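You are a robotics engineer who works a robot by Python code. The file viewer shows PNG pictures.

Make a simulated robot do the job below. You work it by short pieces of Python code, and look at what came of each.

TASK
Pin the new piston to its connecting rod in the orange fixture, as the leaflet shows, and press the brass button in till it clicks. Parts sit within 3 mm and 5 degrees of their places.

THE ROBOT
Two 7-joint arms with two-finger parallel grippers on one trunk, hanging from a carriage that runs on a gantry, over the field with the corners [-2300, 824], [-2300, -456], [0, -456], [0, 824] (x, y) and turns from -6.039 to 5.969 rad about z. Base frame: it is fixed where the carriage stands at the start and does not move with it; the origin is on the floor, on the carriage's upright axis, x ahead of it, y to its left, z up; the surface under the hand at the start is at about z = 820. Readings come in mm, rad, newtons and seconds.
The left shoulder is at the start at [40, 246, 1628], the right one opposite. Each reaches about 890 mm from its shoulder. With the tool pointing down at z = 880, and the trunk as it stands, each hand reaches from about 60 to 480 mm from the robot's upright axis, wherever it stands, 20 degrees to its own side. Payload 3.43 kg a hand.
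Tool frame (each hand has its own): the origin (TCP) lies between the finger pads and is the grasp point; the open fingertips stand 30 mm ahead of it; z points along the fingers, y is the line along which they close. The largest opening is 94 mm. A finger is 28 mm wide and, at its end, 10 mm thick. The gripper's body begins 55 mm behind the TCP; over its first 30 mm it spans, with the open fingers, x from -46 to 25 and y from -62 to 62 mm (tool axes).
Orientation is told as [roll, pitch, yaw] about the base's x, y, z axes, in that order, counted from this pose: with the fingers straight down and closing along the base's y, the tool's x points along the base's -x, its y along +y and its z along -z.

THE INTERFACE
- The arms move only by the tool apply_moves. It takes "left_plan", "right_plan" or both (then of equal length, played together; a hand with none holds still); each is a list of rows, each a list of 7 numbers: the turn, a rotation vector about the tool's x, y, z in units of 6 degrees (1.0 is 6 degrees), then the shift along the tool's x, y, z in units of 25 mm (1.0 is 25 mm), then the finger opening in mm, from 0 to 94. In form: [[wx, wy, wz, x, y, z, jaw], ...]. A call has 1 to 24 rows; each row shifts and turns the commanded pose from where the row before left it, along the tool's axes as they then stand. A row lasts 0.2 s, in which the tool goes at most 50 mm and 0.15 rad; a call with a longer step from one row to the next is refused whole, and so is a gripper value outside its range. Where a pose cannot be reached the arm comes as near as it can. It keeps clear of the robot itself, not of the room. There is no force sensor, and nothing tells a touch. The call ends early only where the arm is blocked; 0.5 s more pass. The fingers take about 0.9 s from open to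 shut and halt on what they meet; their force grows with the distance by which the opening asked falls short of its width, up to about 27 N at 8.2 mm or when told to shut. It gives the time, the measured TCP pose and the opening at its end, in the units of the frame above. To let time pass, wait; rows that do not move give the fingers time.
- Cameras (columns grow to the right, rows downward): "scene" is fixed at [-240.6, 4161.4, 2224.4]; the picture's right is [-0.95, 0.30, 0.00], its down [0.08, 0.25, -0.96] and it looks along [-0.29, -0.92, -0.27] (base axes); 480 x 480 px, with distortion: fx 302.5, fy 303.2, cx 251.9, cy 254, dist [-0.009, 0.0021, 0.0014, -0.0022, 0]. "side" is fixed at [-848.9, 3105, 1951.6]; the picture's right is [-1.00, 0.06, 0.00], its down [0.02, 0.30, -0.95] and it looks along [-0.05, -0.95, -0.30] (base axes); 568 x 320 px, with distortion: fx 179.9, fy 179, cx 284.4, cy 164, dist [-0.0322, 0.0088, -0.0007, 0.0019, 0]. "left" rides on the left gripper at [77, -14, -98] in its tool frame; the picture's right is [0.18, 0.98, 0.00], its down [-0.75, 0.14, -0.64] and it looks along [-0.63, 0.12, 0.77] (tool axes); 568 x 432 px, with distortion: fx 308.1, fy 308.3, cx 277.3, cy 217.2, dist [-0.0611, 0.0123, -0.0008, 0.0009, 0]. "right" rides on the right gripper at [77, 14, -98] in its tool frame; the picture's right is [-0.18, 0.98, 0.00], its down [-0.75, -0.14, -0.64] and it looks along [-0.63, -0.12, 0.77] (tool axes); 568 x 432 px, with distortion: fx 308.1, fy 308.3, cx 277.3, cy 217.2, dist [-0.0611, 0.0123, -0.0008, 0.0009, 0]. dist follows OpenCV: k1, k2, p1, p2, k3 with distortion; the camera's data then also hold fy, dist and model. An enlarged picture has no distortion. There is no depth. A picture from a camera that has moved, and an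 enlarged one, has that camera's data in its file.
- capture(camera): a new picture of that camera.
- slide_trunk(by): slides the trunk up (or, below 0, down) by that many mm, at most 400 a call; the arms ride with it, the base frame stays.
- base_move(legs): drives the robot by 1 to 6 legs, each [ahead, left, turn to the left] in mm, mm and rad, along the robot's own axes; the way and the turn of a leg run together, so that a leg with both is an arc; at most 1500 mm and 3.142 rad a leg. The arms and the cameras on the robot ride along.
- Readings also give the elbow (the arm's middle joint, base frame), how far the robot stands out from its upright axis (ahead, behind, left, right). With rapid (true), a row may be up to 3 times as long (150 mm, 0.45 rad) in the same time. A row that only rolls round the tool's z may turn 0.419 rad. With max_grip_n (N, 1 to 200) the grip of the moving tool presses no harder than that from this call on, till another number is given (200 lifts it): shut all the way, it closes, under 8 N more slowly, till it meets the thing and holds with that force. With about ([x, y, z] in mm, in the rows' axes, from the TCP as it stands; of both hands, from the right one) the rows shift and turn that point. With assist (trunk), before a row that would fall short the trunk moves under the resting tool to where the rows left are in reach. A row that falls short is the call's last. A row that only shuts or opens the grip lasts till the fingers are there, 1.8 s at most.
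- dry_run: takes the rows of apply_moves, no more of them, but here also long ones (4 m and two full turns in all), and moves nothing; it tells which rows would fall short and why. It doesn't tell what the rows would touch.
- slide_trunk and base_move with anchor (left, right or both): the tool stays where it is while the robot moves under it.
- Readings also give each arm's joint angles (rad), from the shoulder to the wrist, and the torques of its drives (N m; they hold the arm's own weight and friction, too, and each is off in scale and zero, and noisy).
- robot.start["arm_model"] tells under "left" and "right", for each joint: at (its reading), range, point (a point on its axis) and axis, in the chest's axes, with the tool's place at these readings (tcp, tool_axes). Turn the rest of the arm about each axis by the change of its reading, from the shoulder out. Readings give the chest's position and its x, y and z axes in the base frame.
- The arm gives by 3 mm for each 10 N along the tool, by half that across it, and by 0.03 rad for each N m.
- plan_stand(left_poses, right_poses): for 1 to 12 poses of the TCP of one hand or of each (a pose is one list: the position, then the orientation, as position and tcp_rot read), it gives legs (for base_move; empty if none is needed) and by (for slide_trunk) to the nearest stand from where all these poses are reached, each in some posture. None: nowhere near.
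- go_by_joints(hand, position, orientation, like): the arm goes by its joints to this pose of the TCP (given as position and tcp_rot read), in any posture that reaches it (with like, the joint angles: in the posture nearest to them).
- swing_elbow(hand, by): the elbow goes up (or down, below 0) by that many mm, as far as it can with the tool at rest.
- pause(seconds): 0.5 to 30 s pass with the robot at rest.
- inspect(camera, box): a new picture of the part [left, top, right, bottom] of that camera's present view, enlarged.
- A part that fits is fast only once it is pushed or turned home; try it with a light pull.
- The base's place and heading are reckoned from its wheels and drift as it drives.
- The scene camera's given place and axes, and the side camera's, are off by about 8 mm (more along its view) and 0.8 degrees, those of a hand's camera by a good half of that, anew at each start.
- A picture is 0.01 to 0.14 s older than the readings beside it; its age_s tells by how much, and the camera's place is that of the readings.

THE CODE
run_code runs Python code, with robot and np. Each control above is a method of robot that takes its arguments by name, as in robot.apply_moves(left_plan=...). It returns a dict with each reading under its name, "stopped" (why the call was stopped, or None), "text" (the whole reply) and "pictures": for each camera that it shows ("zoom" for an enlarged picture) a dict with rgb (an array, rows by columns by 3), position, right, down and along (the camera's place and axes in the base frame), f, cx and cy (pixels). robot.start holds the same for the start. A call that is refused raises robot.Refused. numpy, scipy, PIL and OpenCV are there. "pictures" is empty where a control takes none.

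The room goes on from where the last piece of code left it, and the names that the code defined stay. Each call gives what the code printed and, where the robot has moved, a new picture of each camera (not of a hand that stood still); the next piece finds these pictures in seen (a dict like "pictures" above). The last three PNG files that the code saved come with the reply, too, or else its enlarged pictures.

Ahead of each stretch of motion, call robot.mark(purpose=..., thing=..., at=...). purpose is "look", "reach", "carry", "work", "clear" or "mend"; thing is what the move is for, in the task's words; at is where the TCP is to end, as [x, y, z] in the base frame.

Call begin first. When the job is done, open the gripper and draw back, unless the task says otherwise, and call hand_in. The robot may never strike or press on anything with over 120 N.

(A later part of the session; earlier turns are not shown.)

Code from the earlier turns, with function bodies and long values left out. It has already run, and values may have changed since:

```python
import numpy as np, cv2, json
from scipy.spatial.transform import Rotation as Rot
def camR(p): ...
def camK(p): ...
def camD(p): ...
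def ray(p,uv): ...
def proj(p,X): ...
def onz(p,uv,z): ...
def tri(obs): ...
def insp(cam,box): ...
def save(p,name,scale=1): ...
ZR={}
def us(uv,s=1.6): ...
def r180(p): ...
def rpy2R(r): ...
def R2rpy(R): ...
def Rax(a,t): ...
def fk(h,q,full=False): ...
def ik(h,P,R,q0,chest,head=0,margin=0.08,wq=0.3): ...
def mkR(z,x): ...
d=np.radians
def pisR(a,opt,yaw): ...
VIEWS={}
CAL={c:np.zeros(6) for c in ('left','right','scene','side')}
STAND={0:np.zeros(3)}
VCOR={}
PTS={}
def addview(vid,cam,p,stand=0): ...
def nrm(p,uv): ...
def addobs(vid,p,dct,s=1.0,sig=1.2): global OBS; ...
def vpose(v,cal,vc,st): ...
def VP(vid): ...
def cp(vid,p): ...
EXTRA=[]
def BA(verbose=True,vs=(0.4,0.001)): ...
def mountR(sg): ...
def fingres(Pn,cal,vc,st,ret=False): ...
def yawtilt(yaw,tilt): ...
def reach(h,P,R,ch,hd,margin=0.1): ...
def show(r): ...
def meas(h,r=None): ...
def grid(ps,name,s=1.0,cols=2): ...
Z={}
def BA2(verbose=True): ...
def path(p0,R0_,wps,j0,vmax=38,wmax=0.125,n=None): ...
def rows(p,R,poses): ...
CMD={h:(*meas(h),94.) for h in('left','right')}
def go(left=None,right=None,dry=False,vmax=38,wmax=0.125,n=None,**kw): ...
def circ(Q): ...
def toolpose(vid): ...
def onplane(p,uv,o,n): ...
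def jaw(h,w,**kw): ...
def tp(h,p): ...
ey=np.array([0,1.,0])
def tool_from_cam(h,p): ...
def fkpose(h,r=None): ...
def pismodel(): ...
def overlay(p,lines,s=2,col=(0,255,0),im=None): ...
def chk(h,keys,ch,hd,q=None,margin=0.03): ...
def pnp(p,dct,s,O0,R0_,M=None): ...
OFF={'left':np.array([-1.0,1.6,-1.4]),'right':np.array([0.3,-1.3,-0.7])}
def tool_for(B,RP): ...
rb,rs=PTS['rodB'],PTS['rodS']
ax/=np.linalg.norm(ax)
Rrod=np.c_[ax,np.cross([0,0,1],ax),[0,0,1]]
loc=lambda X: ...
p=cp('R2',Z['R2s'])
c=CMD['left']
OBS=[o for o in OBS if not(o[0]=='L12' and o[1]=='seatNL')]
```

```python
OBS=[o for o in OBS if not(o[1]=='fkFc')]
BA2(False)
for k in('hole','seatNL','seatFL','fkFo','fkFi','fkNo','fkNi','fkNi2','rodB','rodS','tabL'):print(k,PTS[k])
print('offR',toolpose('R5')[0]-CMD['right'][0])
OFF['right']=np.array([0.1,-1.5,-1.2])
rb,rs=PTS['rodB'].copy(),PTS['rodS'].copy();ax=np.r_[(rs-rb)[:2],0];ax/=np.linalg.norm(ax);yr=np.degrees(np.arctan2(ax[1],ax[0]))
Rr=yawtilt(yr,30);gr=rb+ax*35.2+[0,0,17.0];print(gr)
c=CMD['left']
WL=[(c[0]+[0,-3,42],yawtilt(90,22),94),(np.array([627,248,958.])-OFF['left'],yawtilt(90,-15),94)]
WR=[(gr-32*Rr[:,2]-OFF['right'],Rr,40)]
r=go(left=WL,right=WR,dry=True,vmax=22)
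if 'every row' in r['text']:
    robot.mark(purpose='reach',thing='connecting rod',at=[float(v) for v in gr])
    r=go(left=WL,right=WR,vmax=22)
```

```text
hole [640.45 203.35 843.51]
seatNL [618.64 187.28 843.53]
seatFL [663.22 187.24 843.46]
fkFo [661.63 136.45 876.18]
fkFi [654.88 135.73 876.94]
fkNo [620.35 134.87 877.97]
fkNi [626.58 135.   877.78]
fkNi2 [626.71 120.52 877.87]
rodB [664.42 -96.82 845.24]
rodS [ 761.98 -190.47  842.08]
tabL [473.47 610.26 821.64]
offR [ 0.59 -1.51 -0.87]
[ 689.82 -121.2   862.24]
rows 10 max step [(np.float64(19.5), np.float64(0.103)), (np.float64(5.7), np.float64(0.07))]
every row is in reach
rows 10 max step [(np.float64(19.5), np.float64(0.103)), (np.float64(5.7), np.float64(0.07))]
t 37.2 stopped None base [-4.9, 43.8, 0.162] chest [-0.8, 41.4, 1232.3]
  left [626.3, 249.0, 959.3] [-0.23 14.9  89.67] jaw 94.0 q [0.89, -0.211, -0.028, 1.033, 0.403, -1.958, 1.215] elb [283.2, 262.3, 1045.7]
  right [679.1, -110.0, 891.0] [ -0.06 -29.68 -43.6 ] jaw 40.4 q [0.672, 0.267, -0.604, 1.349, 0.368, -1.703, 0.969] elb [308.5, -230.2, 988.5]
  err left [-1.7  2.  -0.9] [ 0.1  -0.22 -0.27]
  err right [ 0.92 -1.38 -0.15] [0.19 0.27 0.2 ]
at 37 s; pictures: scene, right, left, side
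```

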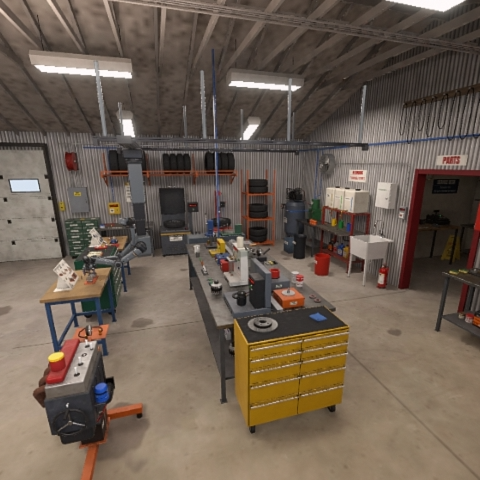

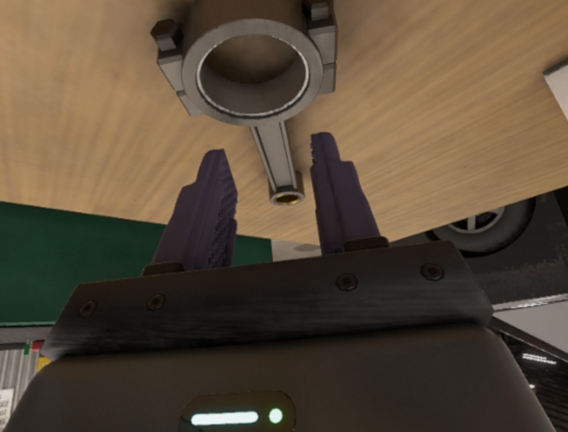

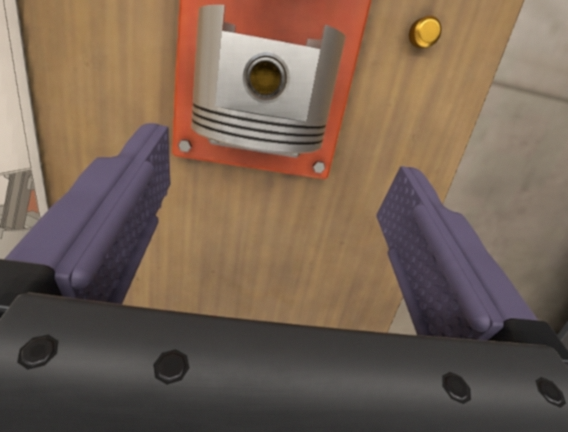

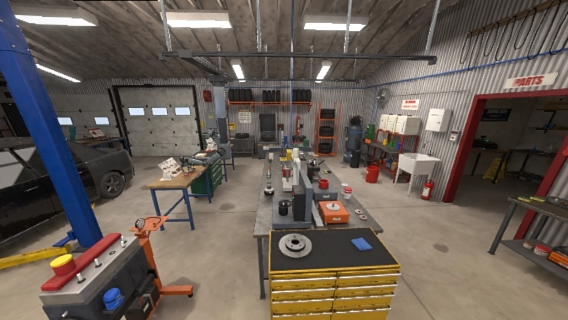

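```python
addview('L14','left',seen['left']);addview('R14','right',seen['right'])
Z['L14p']=insp('left',[165,0,360,185]);Z['L14b']=insp('left',[395,5,455,60]);Z['L14h']=insp('left',[235,48,297,106]);Z['R14b']=insp('right',[145,0,345,135]);Z['R14s']=insp('right',[245,150,325,215])
save(Z['L14p'],'a.png',2);save(Z['R14b'],'b.png',2);grid([Z['L14b'],Z['L14h'],Z['R14s']],'c.png',1,3)
```

```text
at 37 s; pictures: a.png, b.png, c.png
```

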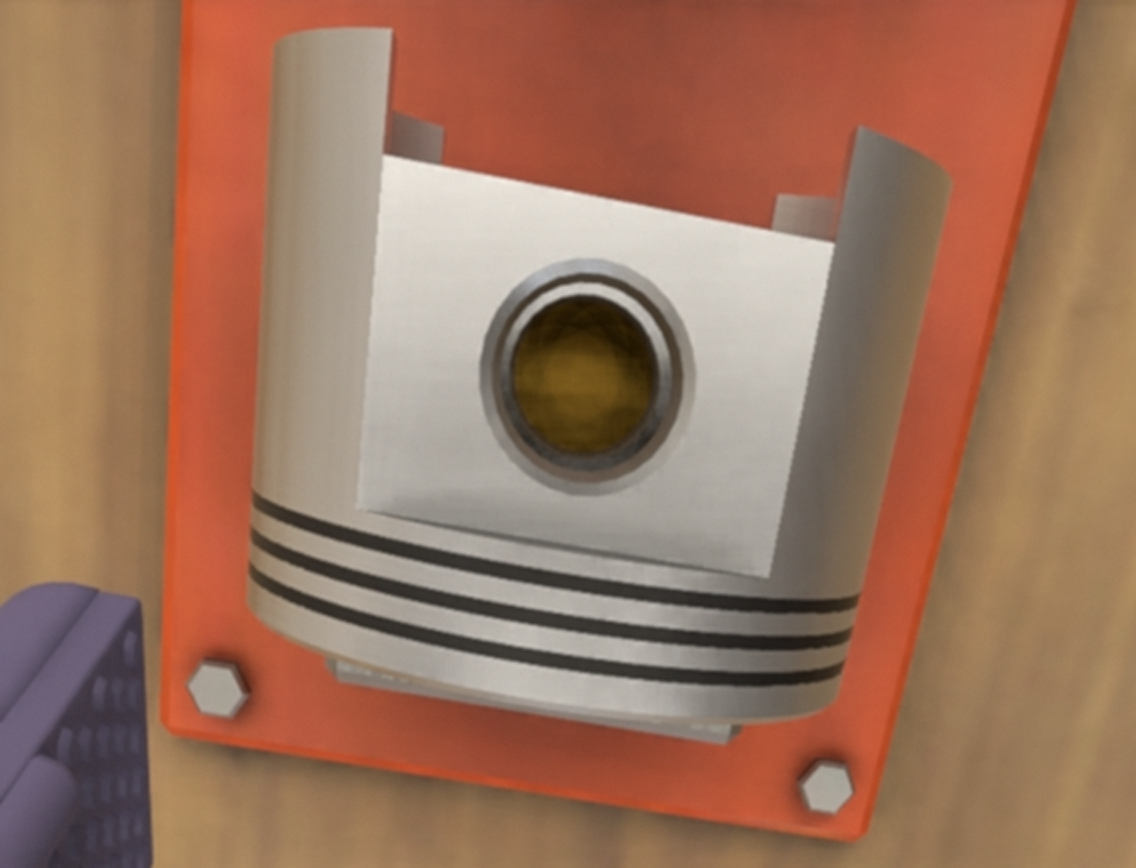

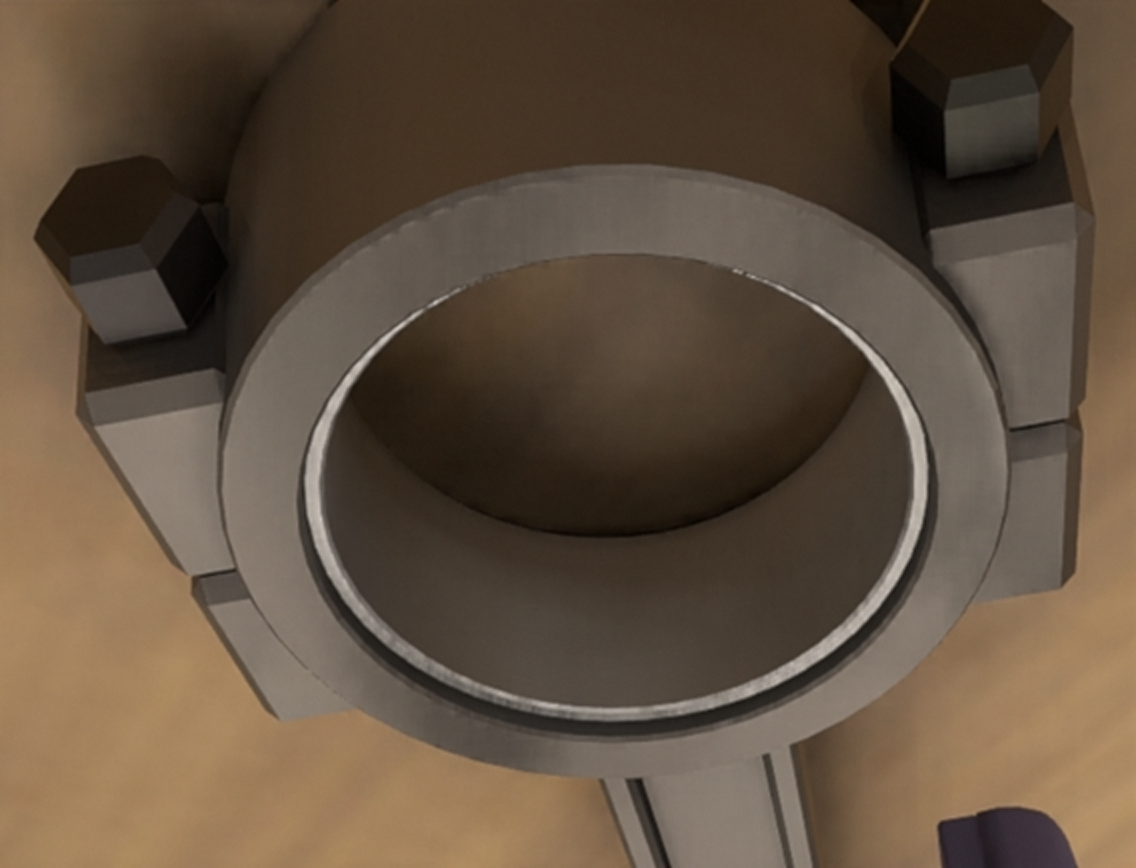

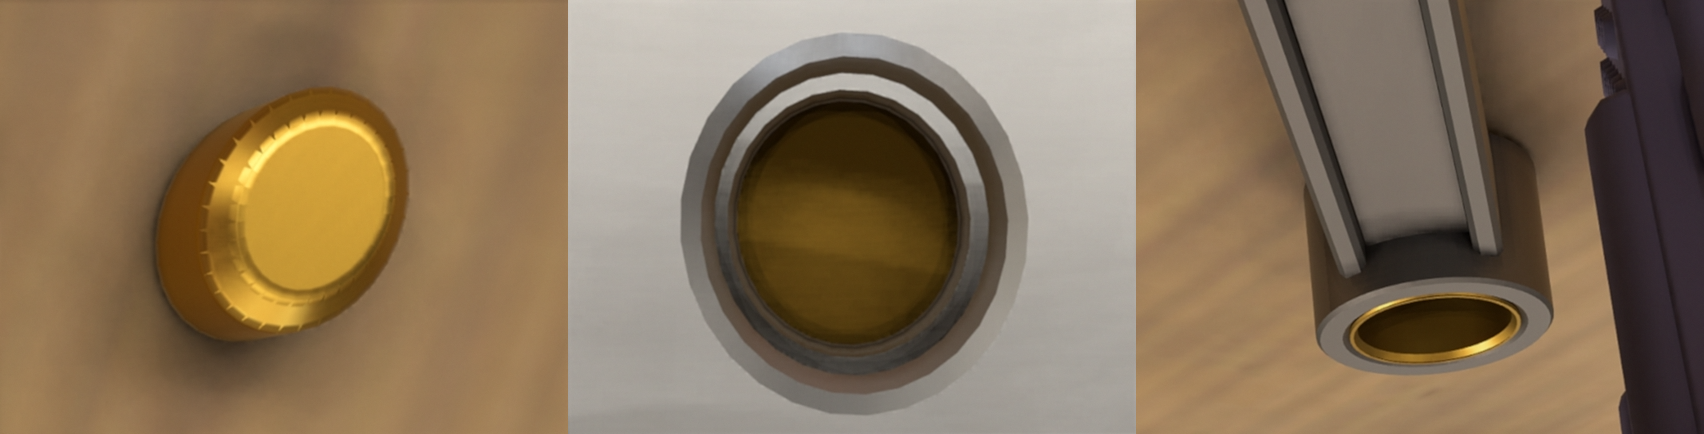

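```python
addobs('L14',Z['L14p'],{'boltFR':(216,690),'boltNR':(826,788)},2,1.2);addobs('L14',Z['L14b'],{'btn':(315,206)},1,3)
addobs('R14',Z['R14b'],{'bossA':(278,720),'bossB':(1062,586),'bossC':(97,425),'bossD':(1077,236)},2,1.5)
addobs('R5',Z['R5b'],{'bossC':(173,203),'bossD':(772,418)},1.6,2)
addobs('R14',Z['R14s'],{'rodS':(299,329)},1,2)
p=cp('R14',Z['R14b']);c_,r_,e_=circ(onz(p,us([(300,485),(610,254),(936,470),(630,741),(400,322),(830,302),(390,668),(860,648)],2),PTS['rodB'][2]));print(c_,r_,e_)
addobs('R14',Z['R14b'],{'rodB':proj(p,[*c_,PTS['rodB'][2]])},1,1.5)
p=cp('R5',Z['R5b']);c_,r_,e_=circ(onz(p,us([(188,400),(430,203),(697,430),(460,632),(260,560),(640,563),(250,258),(620,272)]),PTS['rodB'][2]-0.5))
addobs('R5',Z['R5b'],{'rodB':proj(p,[*c_,PTS['rodB'][2]-0.5])},1,2.5)
BA2(False)
for k in('hole','boltNR','boltFR','btn','rodB','rodS','bossA','bossB','bossC','bossD','tabL','pinT'):print(k,PTS[k])
print(CAL['right'][:3],np.degrees(CAL['right'][3:]),fingres(PTS,CAL,0,0,True)[0])
zf=PTS['hole'][2]+61.7
p=cp('L14',Z['L14h']);print('bore rim',circ(onz(p,np.array([(681,225),(850,33),(1028,220),(862,414),(728,88),(975,90),(735,358),(980,355)])-[568,0],zf)))
p=cp('L14',Z['L14p']);print('flat corners',onz(p,us([(383,154),(835,243),(769,576),(357,509),(392,28),(860,126)],2),zf))
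pt,Rt=toolpose('R14');print('offR',pt-CMD['right'][0],np.degrees(Rot.from_matrix(Rt@CMD['right'][1].T).as_rotvec()))
rb,rs=PTS['rodB'].copy(),PTS['rodS'].copy();ax=np.r_[(rs-rb)[:2],0];ax/=np.linalg.norm(ax);yr=np.degrees(np.arctan2(ax[1],ax[0]));Rrod=np.c_[ax,np.cross([0,0,1],ax),[0,0,1]];print(yr)
for k in('bossA','bossB','bossC','bossD','rodS'):print(k,(PTS[k]-rb)@Rrod)
print('tcp in rod',(pt-rb)@Rrod)
for dz in(-3,-4,-5):print(dz,((onz(cp('R14',Z['R14b']),us([(611,779),(790,745)],2),rb[2]+dz)-rb)@Rrod).round(1).tolist(),((onz(cp('R14',Z['R14s']),np.array([(1345,277),(1501,250)])-[1136,0],rb[2]+dz-1)-rb)@Rrod).round(1).tolist())
```

```text
[662.41 -95.41] 23.46722621021629 0.20121987414825512
hole [640.32 203.26 843.32]
boltNR [590.9  258.69 834.4 ]
boltFR [691.07 258.47 834.38]
btn [538.51 156.32 832.44]
rodB [664.6  -97.03 844.48]
rodS [ 761.61 -190.74  841.49]
bossA [ 652.77 -133.55  841.64]
bossB [700.9  -83.97 841.55]
bossC [ 629.57 -111.27  840.97]
bossD [675.68 -60.37 843.77]
tabL [473.4  610.38 821.48]
pinT [765.97  53.87 870.48]
[ 0.79  3.01 -7.22] [-0.42  0.86 -0.33] [13.61 47.6  28.65]
bore rim (array([640.29, 203.84]), np.float64(10.850334469740924), np.float64(0.048310015328243576))
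flat corners [[662.27 187.96 905.02]
 [618.54 187.71 905.02]
 [618.37 219.27 905.02]
 [661.95 219.8  905.02]
 [662.39 178.01 905.02]
 [618.42 177.86 905.02]]
offR [ 1.35 -2.05 -0.61] [0.18 0.25 0.21]
-44.01060537771556
bossA [ 16.87 -34.49  -2.83]
bossB [17.04 34.61 -2.93]
bossC [-15.29 -34.59  -3.5 ]
bossD [-17.5   34.06  -0.71]
rodS [134.88  -0.    -2.99]
tcp in rod [20.22  0.55 46.07]
-3 [[32.6, -8.0, -3.0], [31.9, 9.4, -3.0]] [[118.2, -8.8, -4.0], [116.9, 9.8, -4.0]]
-4 [[33.9, -8.2, -4.0], [33.2, 9.3, -4.0]] [[120.3, -9.0, -5.0], [119.1, 9.8, -5.0]]
-5 [[35.2, -8.5, -5.0], [34.5, 9.3, -5.0]] [[122.5, -9.3, -6.0], [121.2, 9.7, -6.0]]
at 37 s; pictures: none, as the robot has not moved
```

```python
c=CMD['right'];tgt=c[0]+Rrod@np.array([15.4,-0.55,-29.1]);Rn=Rax([0,0,1],d(-0.35))@c[1]
r=go(right=[(tgt,Rn,34)],vmax=14)
addview('R15','right',seen['right']);Z['R15b']=insp('right',[130,20,370,215]);save(Z['R15b'],'a.png',2)
```

```text
rows 5 max step [(np.float64(9.1), np.float64(0.002))]
t 39.4 stopped None base [-4.9, 43.8, 0.162] chest [-0.8, 41.4, 1232.3]
  left [626.3, 249.0, 959.3] [-0.23 14.9  89.67] jaw 94.0 q [0.89, -0.211, -0.028, 1.033, 0.403, -1.958, 1.215] elb [283.2, 262.3, 1045.7]
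  right [689.7, -120.2, 862.5] [  0.06 -30.25 -44.18] jaw 34.5 q [0.658, 0.25, -0.585, 1.262, 0.365, -1.611, 0.969] elb [308.8, -225.1, 984.3]
  err right [ 0.83 -0.48  0.45] [-0.14 -0.22  0.03]
at 39 s; pictures: scene, right, side, a.png
```

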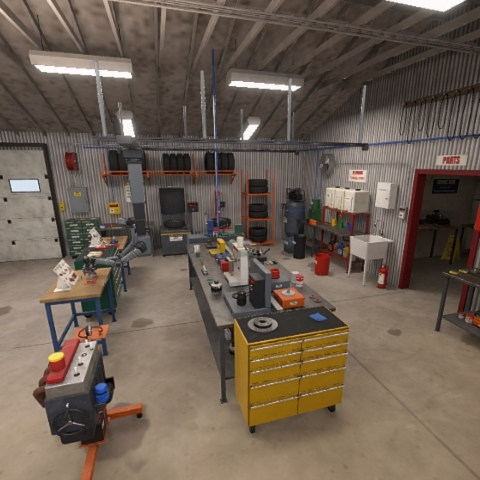

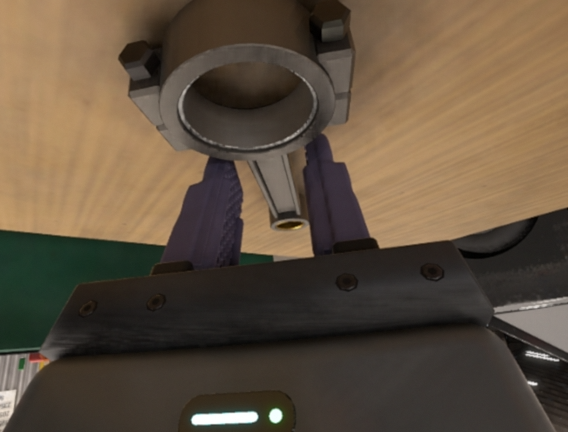

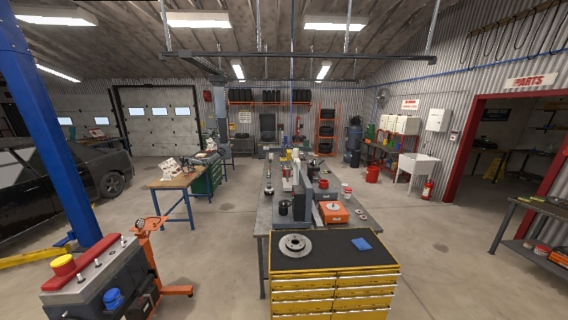

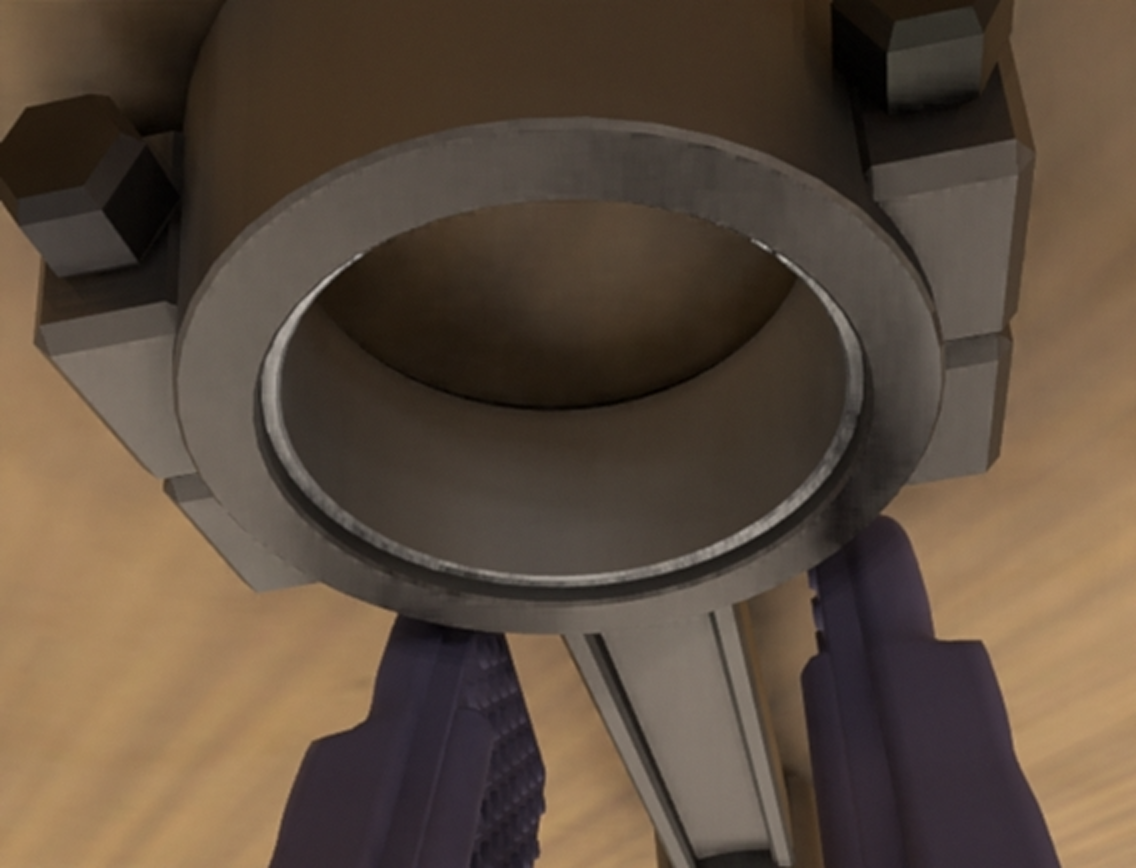

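```python
Z['R15s']=insp('right',[255,185,325,245]);save(Z['R15s'],'a.png',1.6)
addobs('R15',Z['R15b'],{'bossA':(257,592),'bossB':(986,471),'bossC':(53,356),'bossD':(1018,174)},2,1.5)
OBS=[o for o in OBS if not(o[1] in('bossD',) and o[0]=='R5')]
EXTRA.append(lambda P,*a:np.array([P['bossA'][2]-P['bossB'][2],P['bossC'][2]-P['bossD'][2],P['bossC'][2]-P['bossA'][2]-0.4])/0.15)
BA2(False)
for k in('rodB','rodS','bossA','bossB','bossC','bossD'):print(k,PTS[k],(PTS[k]-rb)@Rrod)
for z in(843,844,845):
    print(z,circ((onz(cp('R15',Z['R15b']),us([(254,410),(560,199),(874,385),(570,602),(340,267),(780,252),(350,555),(800,527)],2),z)-rb)@Rrod),circ((onz(cp('R14',Z['R14b']),us([(300,485),(610,254),(936,470),(630,741),(400,322),(830,302),(390,668),(860,648)],2),z)-rb)@Rrod),circ((onz(cp('R5',Z['R5b']),us([(237,410),(440,256),(653,425),(455,603),(300,297),(580,300),(300,545),(600,553)]),z)-rb)@Rrod))
pt,Rt=toolpose('R15');print('tcp in rod',(pt-rb)@Rrod,'corner',(pt+Rt@[13.6,0,28.65]-rb)@Rrod)
```

```text
rodB [663.8  -96.72 845.89] [-0.79 -0.34  1.41]
rodS [ 760.33 -189.92  843.09] [133.39  -0.29  -1.39]
bossA [ 651.69 -132.6   843.74] [ 15.43 -34.56  -0.74]
bossB [699.39 -83.27 843.7 ] [15.47 34.06 -0.77]
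bossC [ 628.18 -109.8   844.15] [-17.32 -34.5   -0.33]
bossD [675.63 -60.51 844.15] [-17.44  33.92  -0.32]
843 (array([ 3.06, -1.16]), np.float64(25.11458656624303), np.float64(0.3627420829896066)) (array([ 2.3 , -0.71]), np.float64(24.644777391061247), np.float64(0.21112474905171652)) (array([1.44, 0.77]), np.float64(24.53587712710187), np.float64(0.13326219851047127))
844 (array([ 1.83, -0.94]), np.float64(24.77322826343306), np.float64(0.35781168043329786)) (array([ 1.28, -0.56]), np.float64(24.40159515587671), np.float64(0.2090414764961379)) (array([0.66, 0.49]), np.float64(24.373328245589082), np.float64(0.13237934353024625))
845 (array([ 0.6 , -0.72]), np.float64(24.431869960623114), np.float64(0.3528812778769783)) (array([ 0.26, -0.4 ]), np.float64(24.158412920692175), np.float64(0.20695820394056938)) (array([-0.12,  0.2 ]), np.float64(24.210779364076295), np.float64(0.13149648855003804))
tcp in rod [33.16  0.38 19.85] corner [ 35.53   0.38 -11.78]
at 39 s; pictures: a.png
```

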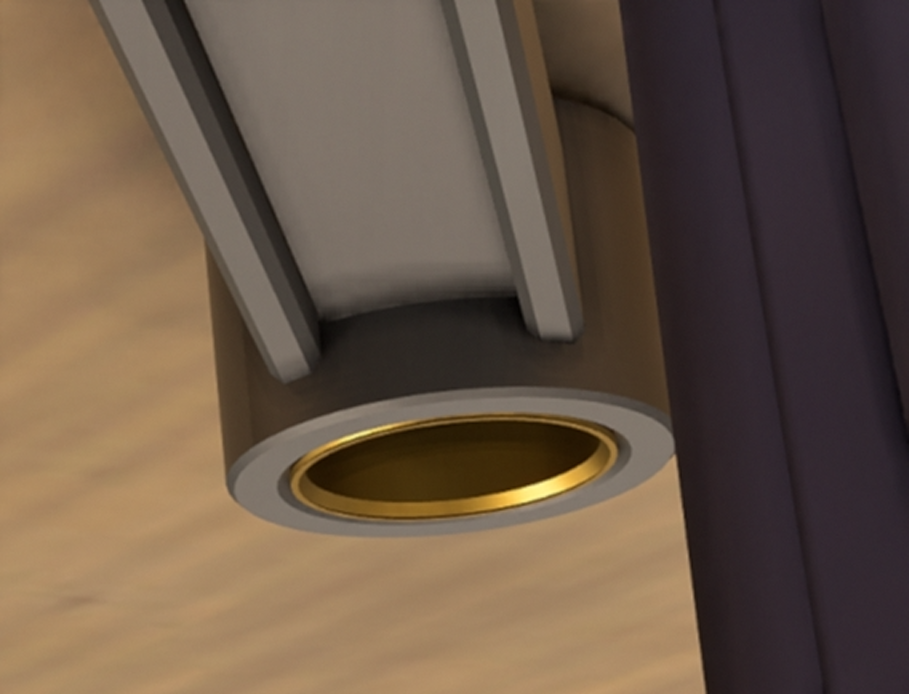

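```python
CIRC={}
def addcirc(name,vid,p,uv,s=1.0,sig=0.25,key=''): CIRC.setdefault((name,key),{})[vid]=(nrm(p,us(uv,s)),sig)
def circres(Pn,cal,vc,st,rad=False):
    out=[];R_={}
    for (name,key),dv in CIRC.items():
        C=Pn[name];rr=[];ww=[]
        for vid,(n,sig) in dv.items():
            V=VIEWS[vid];pos,R=vpose(V,cal[V['cam']],vc[vid],st[V['stand']]);dd=np.c_[n,np.ones(len(n))]@R;dd/=np.linalg.norm(dd,axis=1)[:,None]
            Q=pos+dd*((C[2]-pos[2])/dd[:,2])[:,None];e=(Q-C)[:,:2];r=np.linalg.norm(e,axis=1)
            g=((e/r[:,None])*dd[:,:2]).sum(1)/dd[:,2];rr.append(r);ww.append(1/sig/np.sqrt(1+g**2))
        rr=np.concatenate(rr);ww=np.concatenate(ww);m=(rr*ww**2).sum()/(ww**2).sum();out.append((rr-m)*ww);R_[name+key]=(round(m,2),round(float(np.std((rr-m)*ww)),2))
    return R_ if rad else np.concatenate(out)
EXTRA.append(circres)
addcirc('rodB','R15',Z['R15b'],[(254,410),(560,199),(874,385),(570,602),(340,267),(780,252),(350,555),(800,527)],2,0.15)
addcirc('rodB','R14',Z['R14b'],[(300,485),(610,254),(936,470),(630,741),(400,322),(830,302),(390,668),(860,648)],2,0.15)
addcirc('rodB','R5',Z['R5b'],[(237,410),(440,256),(653,425),(455,603),(300,297),(580,300),(300,545),(600,553)],1.6,0.15)
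addcirc('rodB','R2',Z['R2b'],[(204,215),(462,480),(693,240),(290,412),(630,405)],1.6,0.2)
addcirc('rodS','R15',Z['R15s'],[(291,483),(618,450),(450,416),(450,518),(360,436),(540,417),(360,516),(560,495)],1.6,0.15)
addcirc('rodS','R14',Z['R14s'],[(214,335),(386,318),(295,294),(302,364)],1,0.15)
addcirc('rodS','R2',Z['R2s'],[(272,514),(486,530),(372,452),(385,592)],1.6,0.15)
OBS=[o for o in OBS if not(o[1] in('rodB','rodS') and o[0] in('R2','R5','R14'))]
BA2(False);print(circres(PTS,CAL,VCOR,STAND,True))
rb,rs=PTS['rodB'].copy(),PTS['rodS'].copy();ax=np.r_[(rs-rb)[:2],0];ax/=np.linalg.norm(ax);yr=np.degrees(np.arctan2(ax[1],ax[0]));Rrod=np.c_[ax,np.cross([0,0,1],ax),[0,0,1]];print(yr,PTS['tabR'])
for k in('rodB','rodS','bossA','bossB','bossC','bossD'):print(k,PTS[k],(PTS[k]-rb)@Rrod)
pt,Rt=toolpose('R15');print(pt,'tcp in rod',(pt-rb)@Rrod,'corner',(pt+Rt@[13.6,0,28.65]-rb)@Rrod,CAL['right'][:3],fingres(PTS,CAL,0,0,True)[0])
print(tri([(cp('R15',Z['R15s']),us((289,383))),(cp('R2',Z['R2s']),us((322,404)))])[0]-rs,tri([(cp('R15',Z['R15s']),us((556,339))),(cp('R2',Z['R2s']),us((490,442)))])[0]-rs)
```

```text
{'rodB': (np.float64(23.95), 1.22), 'rodS': (np.float64(10.8), 1.03)}
-43.83782199504838 [ 472.96 -341.54  821.66]
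rodB [663.74 -96.51 846.38] [0. 0. 0.]
rodS [ 760.63 -189.55  843.5 ] [134.33   0.    -2.88]
bossA [ 651.84 -132.64  843.71] [ 16.44 -34.3   -2.66]
bossB [699.54 -83.37 843.68] [16.72 34.28 -2.69]
bossC [ 628.32 -109.84  844.11] [-16.32 -34.15  -2.26]
bossD [675.7  -60.59 844.11] [-16.25  34.2   -2.26]
[ 688.85 -120.04  864.37] tcp in rod [34.41  0.42 18.  ] corner [ 36.82   0.41 -13.62] [ 0.79  2.27 -7.08] [13.64 47.66 29.02]
[-15.27   2.73  -2.83] [-3.36 14.82 -3.35]
at 39 s; pictures: none, as the robot has not moved
```

```python
c=CMD['right'];tgt=c[0]+c[1]@[0,0,1.5]+Rrod@[0,-0.3,0]
r=show(robot.apply_moves(right_plan=rows(c[0],c[1],[(tgt,c[1],30),(tgt,c[1],0)])));CMD['right']=(tgt,c[1],0.);print(r['right_joint torques'])
addview('R16','right',seen['right']);Z['R16b']=insp('right',[130,20,370,215]);Z['R16s']=insp('right',[255,185,325,245]);save(Z['R16b'],'a.png',2);save(Z['R16s'],'b.png',1.6)
```

```text
t 40.1 stopped None base [-4.9, 43.8, 0.162] chest [-0.7, 41.5, 1232.3]
  left [626.3, 249.0, 959.3] [-0.23 14.9  89.67] jaw 94.0 q [0.89, -0.211, -0.028, 1.033, 0.403, -1.958, 1.215] elb [283.2, 262.3, 1045.7]
  right [690.0, -122.3, 860.9] [  0.   -30.19 -44.  ] jaw 19.8 q [0.658, 0.25, -0.581, 1.258, 0.365, -1.606, 0.965] elb [308.8, -225.1, 984.3]
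[20.39, 2.29, 4.5, 6.73, 0.47, 0.31, 0.11]
at 40 s; pictures: scene, right, side, a.png, b.png
```

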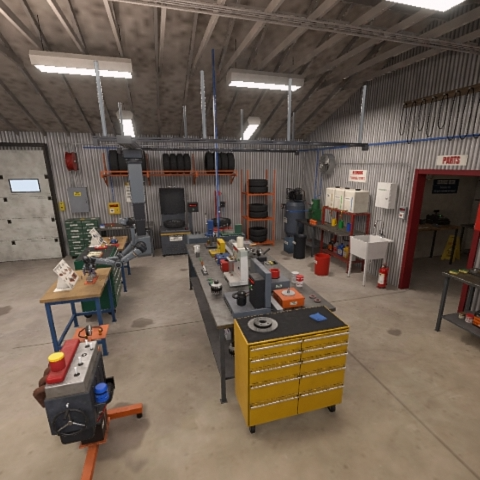

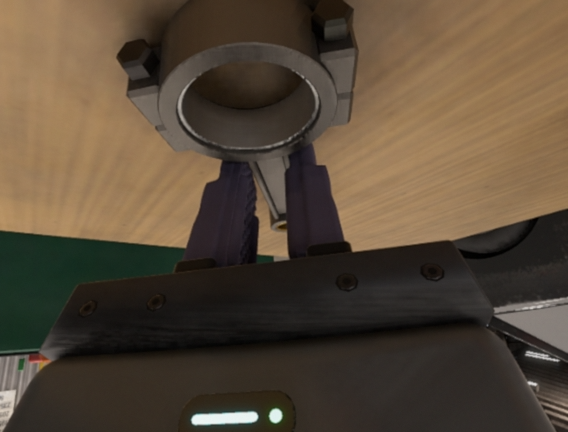

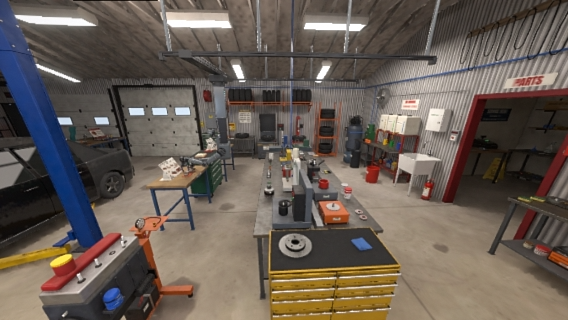

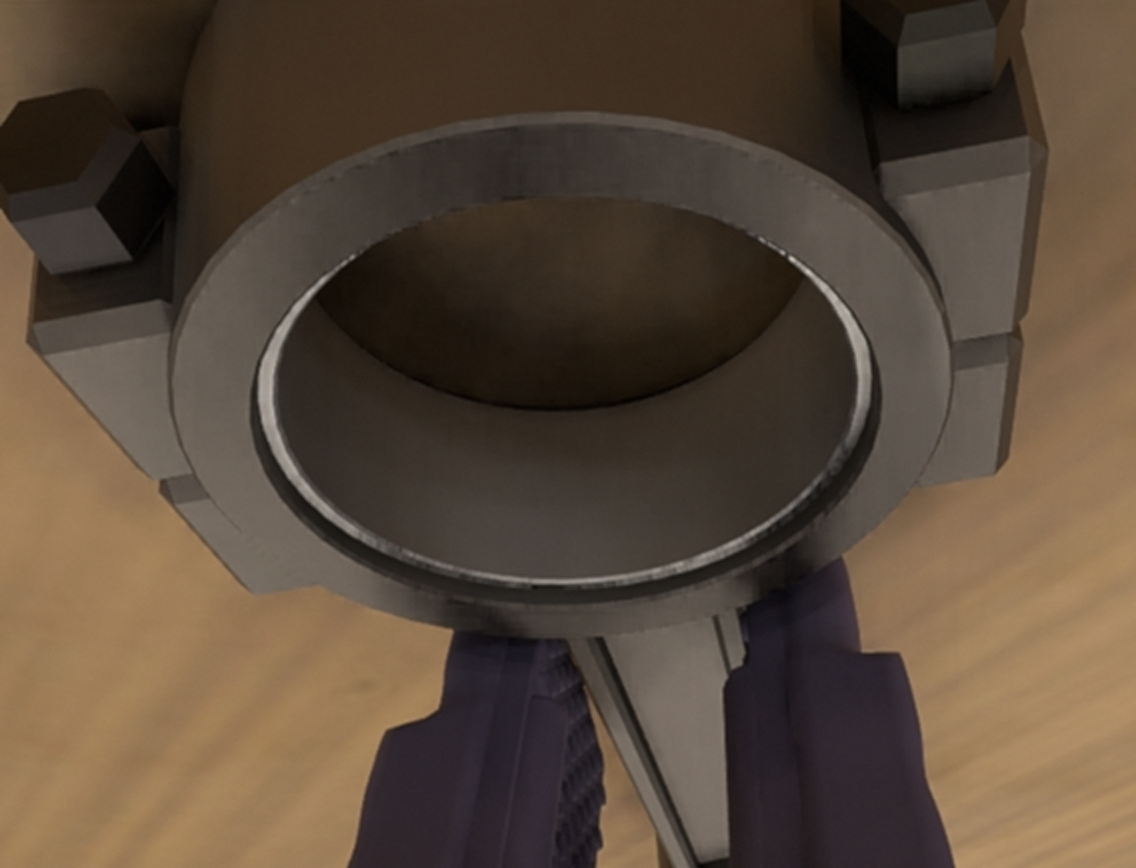

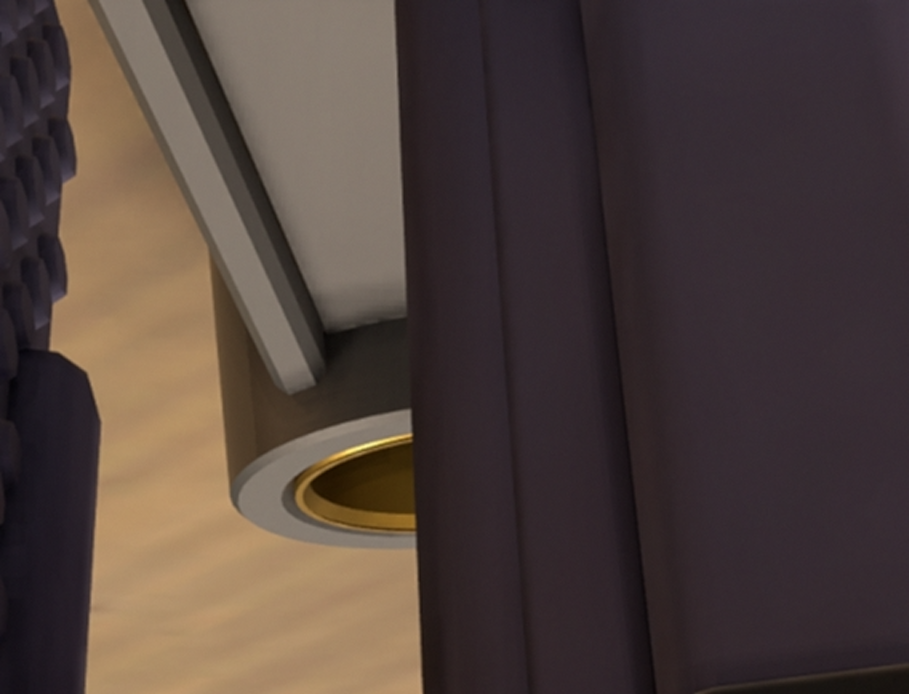

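```python
robot.mark(purpose='carry',thing='connecting rod',at=[640.5,68,903])
c=CMD['right'];r=go(right=[(c[0]+[-1,1,22],c[1],0)],n=4);print(r['right_joint torques'])
Z['R17b']=insp('right',[130,20,370,215]);Z['R17s']=insp('right',[255,185,325,245]);save(Z['R17b'],'a.png',2);save(Z['R17s'],'b.png',1.6)
```

```text
rows 4 max step [(np.float64(8.5), np.float64(0.0))]
t 42.0 stopped None base [-4.9, 43.8, 0.162] chest [-1.2, 41.5, 1232.3]
  left [626.9, 247.9, 958.5] [-0.23 14.9  89.67] jaw 94.0 q [0.888, -0.211, -0.03, 1.037, 0.403, -1.96, 1.215] elb [283.3, 264.3, 1049.5]
  right [688.6, -120.9, 882.9] [  0.   -30.14 -44.18] jaw 19.8 q [0.677, 0.262, -0.583, 1.3, 0.365, -1.66, 0.958] elb [314.5, -231.3, 991.2]
  err right [ 0.4  -1.45  0.14] [-0.1 -0.1  0. ]
[23.13, 1.8, 5.56, 8.48, 0.47, 0.56, 0.07]
at 42 s; pictures: scene, right, side, a.png, b.png
```

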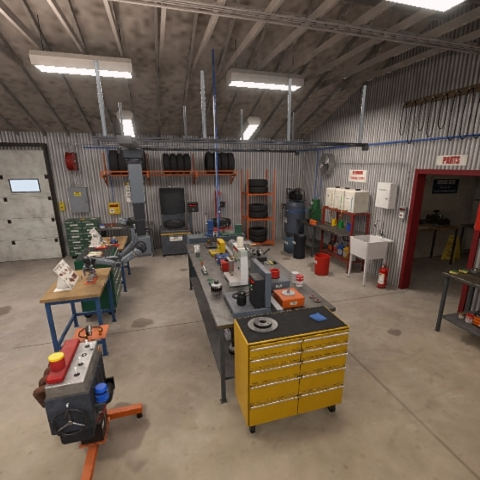

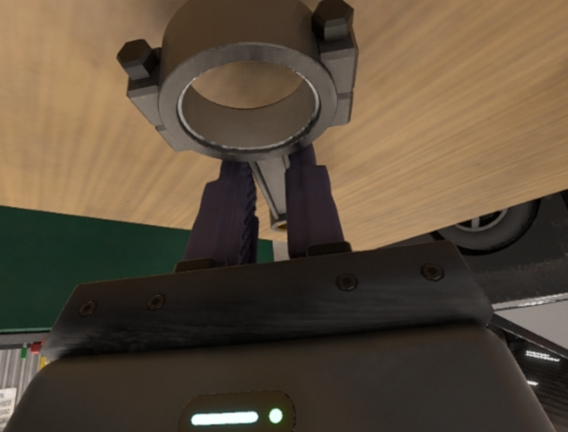

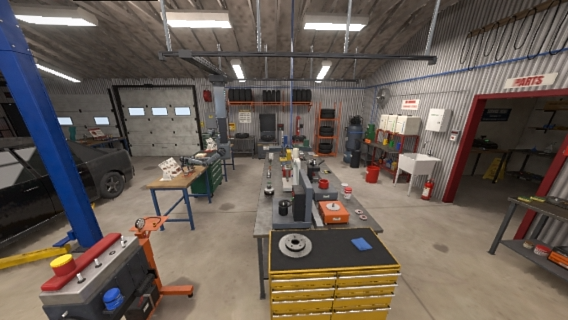

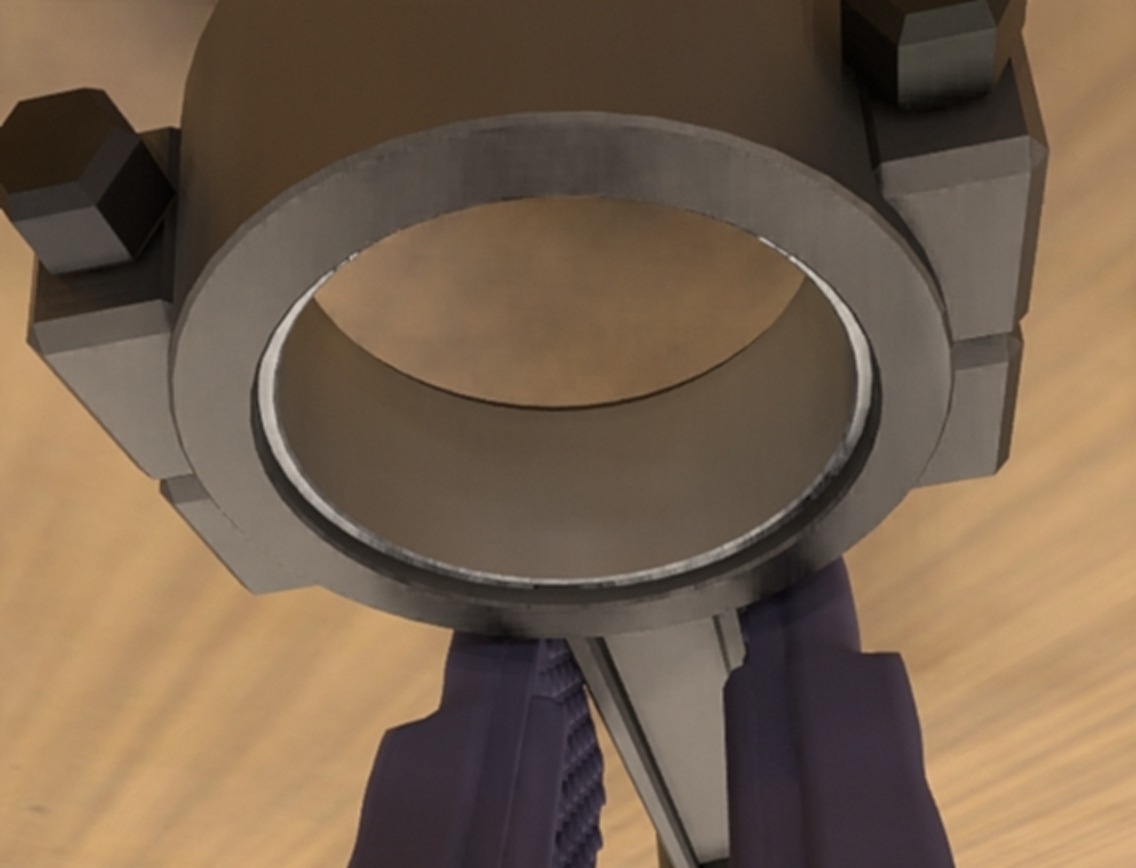

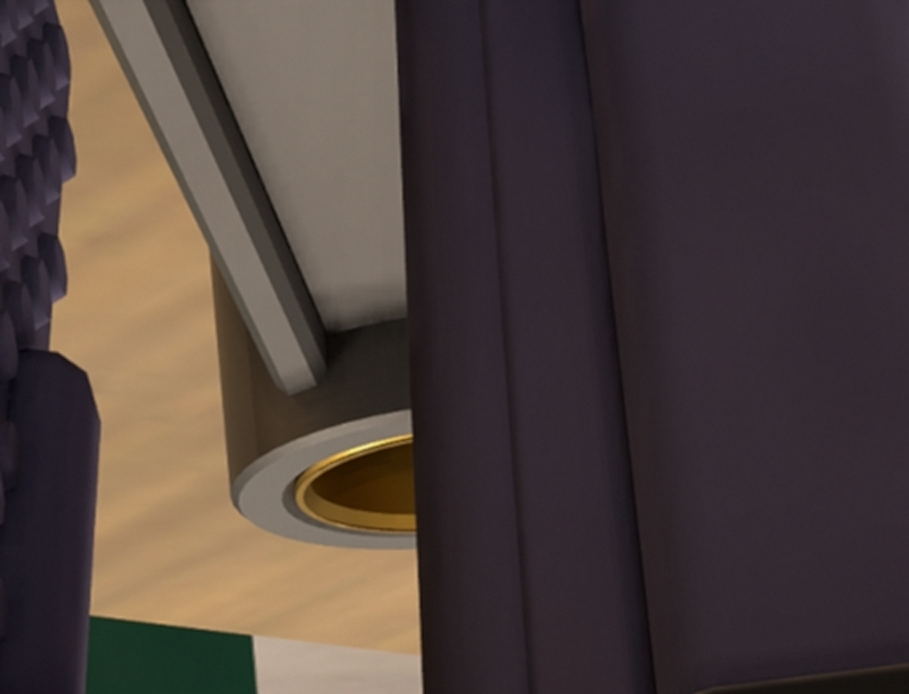

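```python
addobs('R16',Z['R16b'],{'bossA':(251,594),'bossB':(996,475),'bossC':(46,353),'bossD':(1030,172)},2,1.5)
addcirc('rodS','R16',Z['R16s'],[(294,494),(410,434),(413,533),(340,452),(340,525)],1.6,0.15)
BA2(False)
rb,rs=PTS['rodB'].copy(),PTS['rodS'].copy();ax=np.r_[(rs-rb)[:2],0];ax/=np.linalg.norm(ax);Rrod=np.c_[ax,np.cross([0,0,1],ax),[0,0,1]]
def zat(p,uv,C,rad):
    o=[]
    for u in uv:
        dd=ray(p,u);e=(p['position']-C)[:2];a=dd[:2]@dd[:2];b=2*e@dd[:2];cc=e@e-rad**2;D=b*b-4*a*cc
        o.append([round(float(p['position'][2]+dd[2]*(-b+s*np.sqrt(max(D,0)))/2/a-C[2]),1) for s in(-1,1)])
    return o
print('bore shell top',circ(onz(cp('R16',Z['R16b']),us([(277,400),(857,380),(570,577),(370,530),(780,515)],2),rb[2]-1)-rb))
print('big bottom',zat(cp('R16',Z['R16b']),us([(560,410),(420,385),(700,380)],2),rb,22.0))
print('big bottom R5',zat(cp('R5',Z['R5b']),us([(430,67),(330,88),(540,87)]),rb,29.3))
print('small r',circ(onz(cp('R2',Z['R2s']),us([(232,510),(370,425),(523,535),(420,611),(275,451),(481,459),(262,568)]),rs[2]-0.6)-rs))
print('small bottom',zat(cp('R15',Z['R15s']),us([(556,93),(600,108)]),rs,14.7),zat(cp('R2',Z['R2s']),us([(318,285),(275,305)]),rs,14.7),zat(cp('R14',Z['R14s']),[(355,128),(380,142)],rs,14.7))
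print(rb,rs)
pt,Rt=toolpose('R16');print(pt-CMD['right'][0]+[-1,1,22])
```

```text
bore shell top (array([-0.99,  1.82]), np.float64(21.8957656445902), np.float64(0.1772337763722049))
big bottom [[14.3, -21.8], [10.3, -21.4], [11.4, -21.2]]
big bottom R5 [[-23.9, -131.7], [-23.6, -113.1], [-24.9, -117.9]]
small r (array([ 0.4 , -0.23]), np.float64(14.834323028535668), np.float64(0.3435653537130065))
small bottom [[-20.8, -30.6], [-20.8, -27.4]] [[-20.3, -44.1], [-20.6, -35.7]] [[-20.9, -32.8], [-20.4, -28.2]]
[663.81 -96.41 845.85] [ 760.58 -189.34  843.08]
[ 0.6  -0.92  1.28]
at 42 s; pictures: none, as the robot has not moved
```

```python
Rrod_w=Rrod@Rax([0,1,0],d(0.62));Orod_w=rb-Rrod_w@[0,0,11.85]
RDo,RDr=Rt.T@(Orod_w-pt),Rt.T@Rrod_w
print('rod origin in tool',RDo,'small centre',Rrod_w.T@(rs-Orod_w))
OFF['right']=np.array([0.5,-1.3,0.2])
def rtool(Oc,yaw,pitch=0):
    R=Rax([0,0,1],d(yaw))@Rax([0,1,0],d(pitch))@RDr.T;return np.array(Oc)-R@RDo-OFF['right'],R
AXZ=PTS['hole'][2]+30.85;print(AXZ,PTS['hole'])
W=[(*rtool([655,-78,893],-22),0),(*rtool([645,-25,903],40),0),(*rtool([640.6,22,899],90),0)]
r=go(right=W,dry=True,vmax=25,wmax=0.125)
if 'every row' in r['text']:
    r=go(right=W,vmax=25,wmax=0.125)
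```

```text
rod origin in tool [45.35  0.02  6.05] small centre [134.18   0.    10.53]
874.2377771834445 [640.29 203.31 843.39]
rows 21 max step [(np.float64(17.5), np.float64(0.119))]
every row is in reach
rows 21 max step [(np.float64(17.5), np.float64(0.119))]
t 48.4 stopped None base [-4.9, 43.8, 0.162] chest [-1.8, 42.9, 1235.4]
  left [625.2, 248.2, 959.6] [-0.23 14.9  89.67] jaw 94.0 q [0.887, -0.213, -0.03, 1.035, 0.405, -1.957, 1.213] elb [281.0, 261.6, 1046.7]
  right [639.6, 56.3, 926.7] [  0.11 -30.77  89.73] jaw 19.8 q [1.26, 0.358, -1.141, 0.958, -1.316, 0.005, 0.646] elb [401.9, -236.9, 1147.5]
  err right [-0.51 -2.86 -0.52] [-0.03  0.11 -0.22]
at 48 s; pictures: scene, right, side
```

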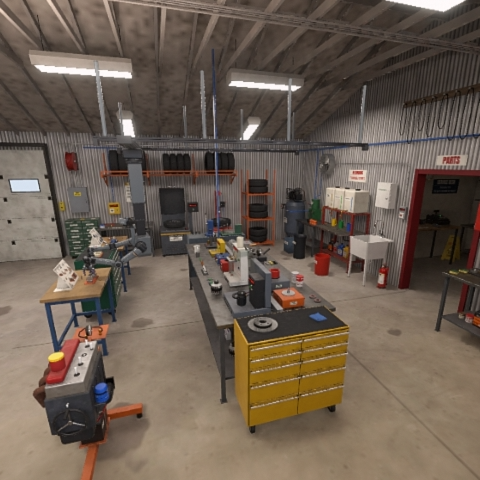

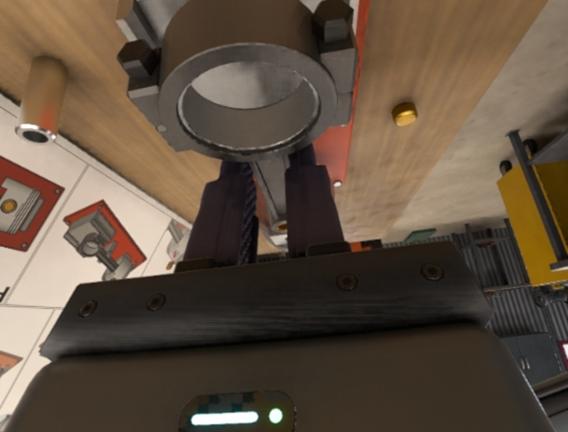

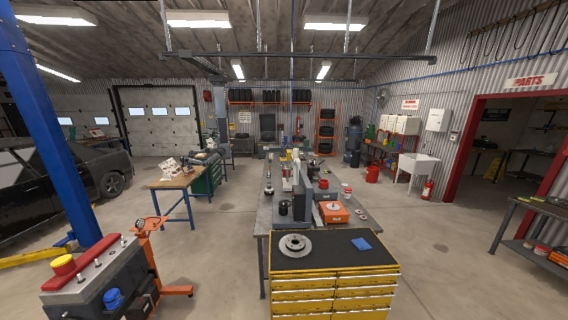

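```python
addview('R18','right',seen['right'])
Z['R18p']=insp('right',[0,50,90,150]);Z['R18b']=insp('right',[320,95,430,200]);Z['R18r']=insp('right',[105,0,375,215]);Z['R18s']=insp('right',[245,195,325,262])
grid([Z['R18p'],Z['R18b']],'a.png',1.6);save(Z['R18r'],'b.png',2)
Lc=robot.capture(camera='left')['pictures']['left'];grid([Z['R18s'],insp('left',[190,0,350,110])],'c.png',1.6)
```

```text
at 48 s; pictures: a.png, b.png, c.png
```

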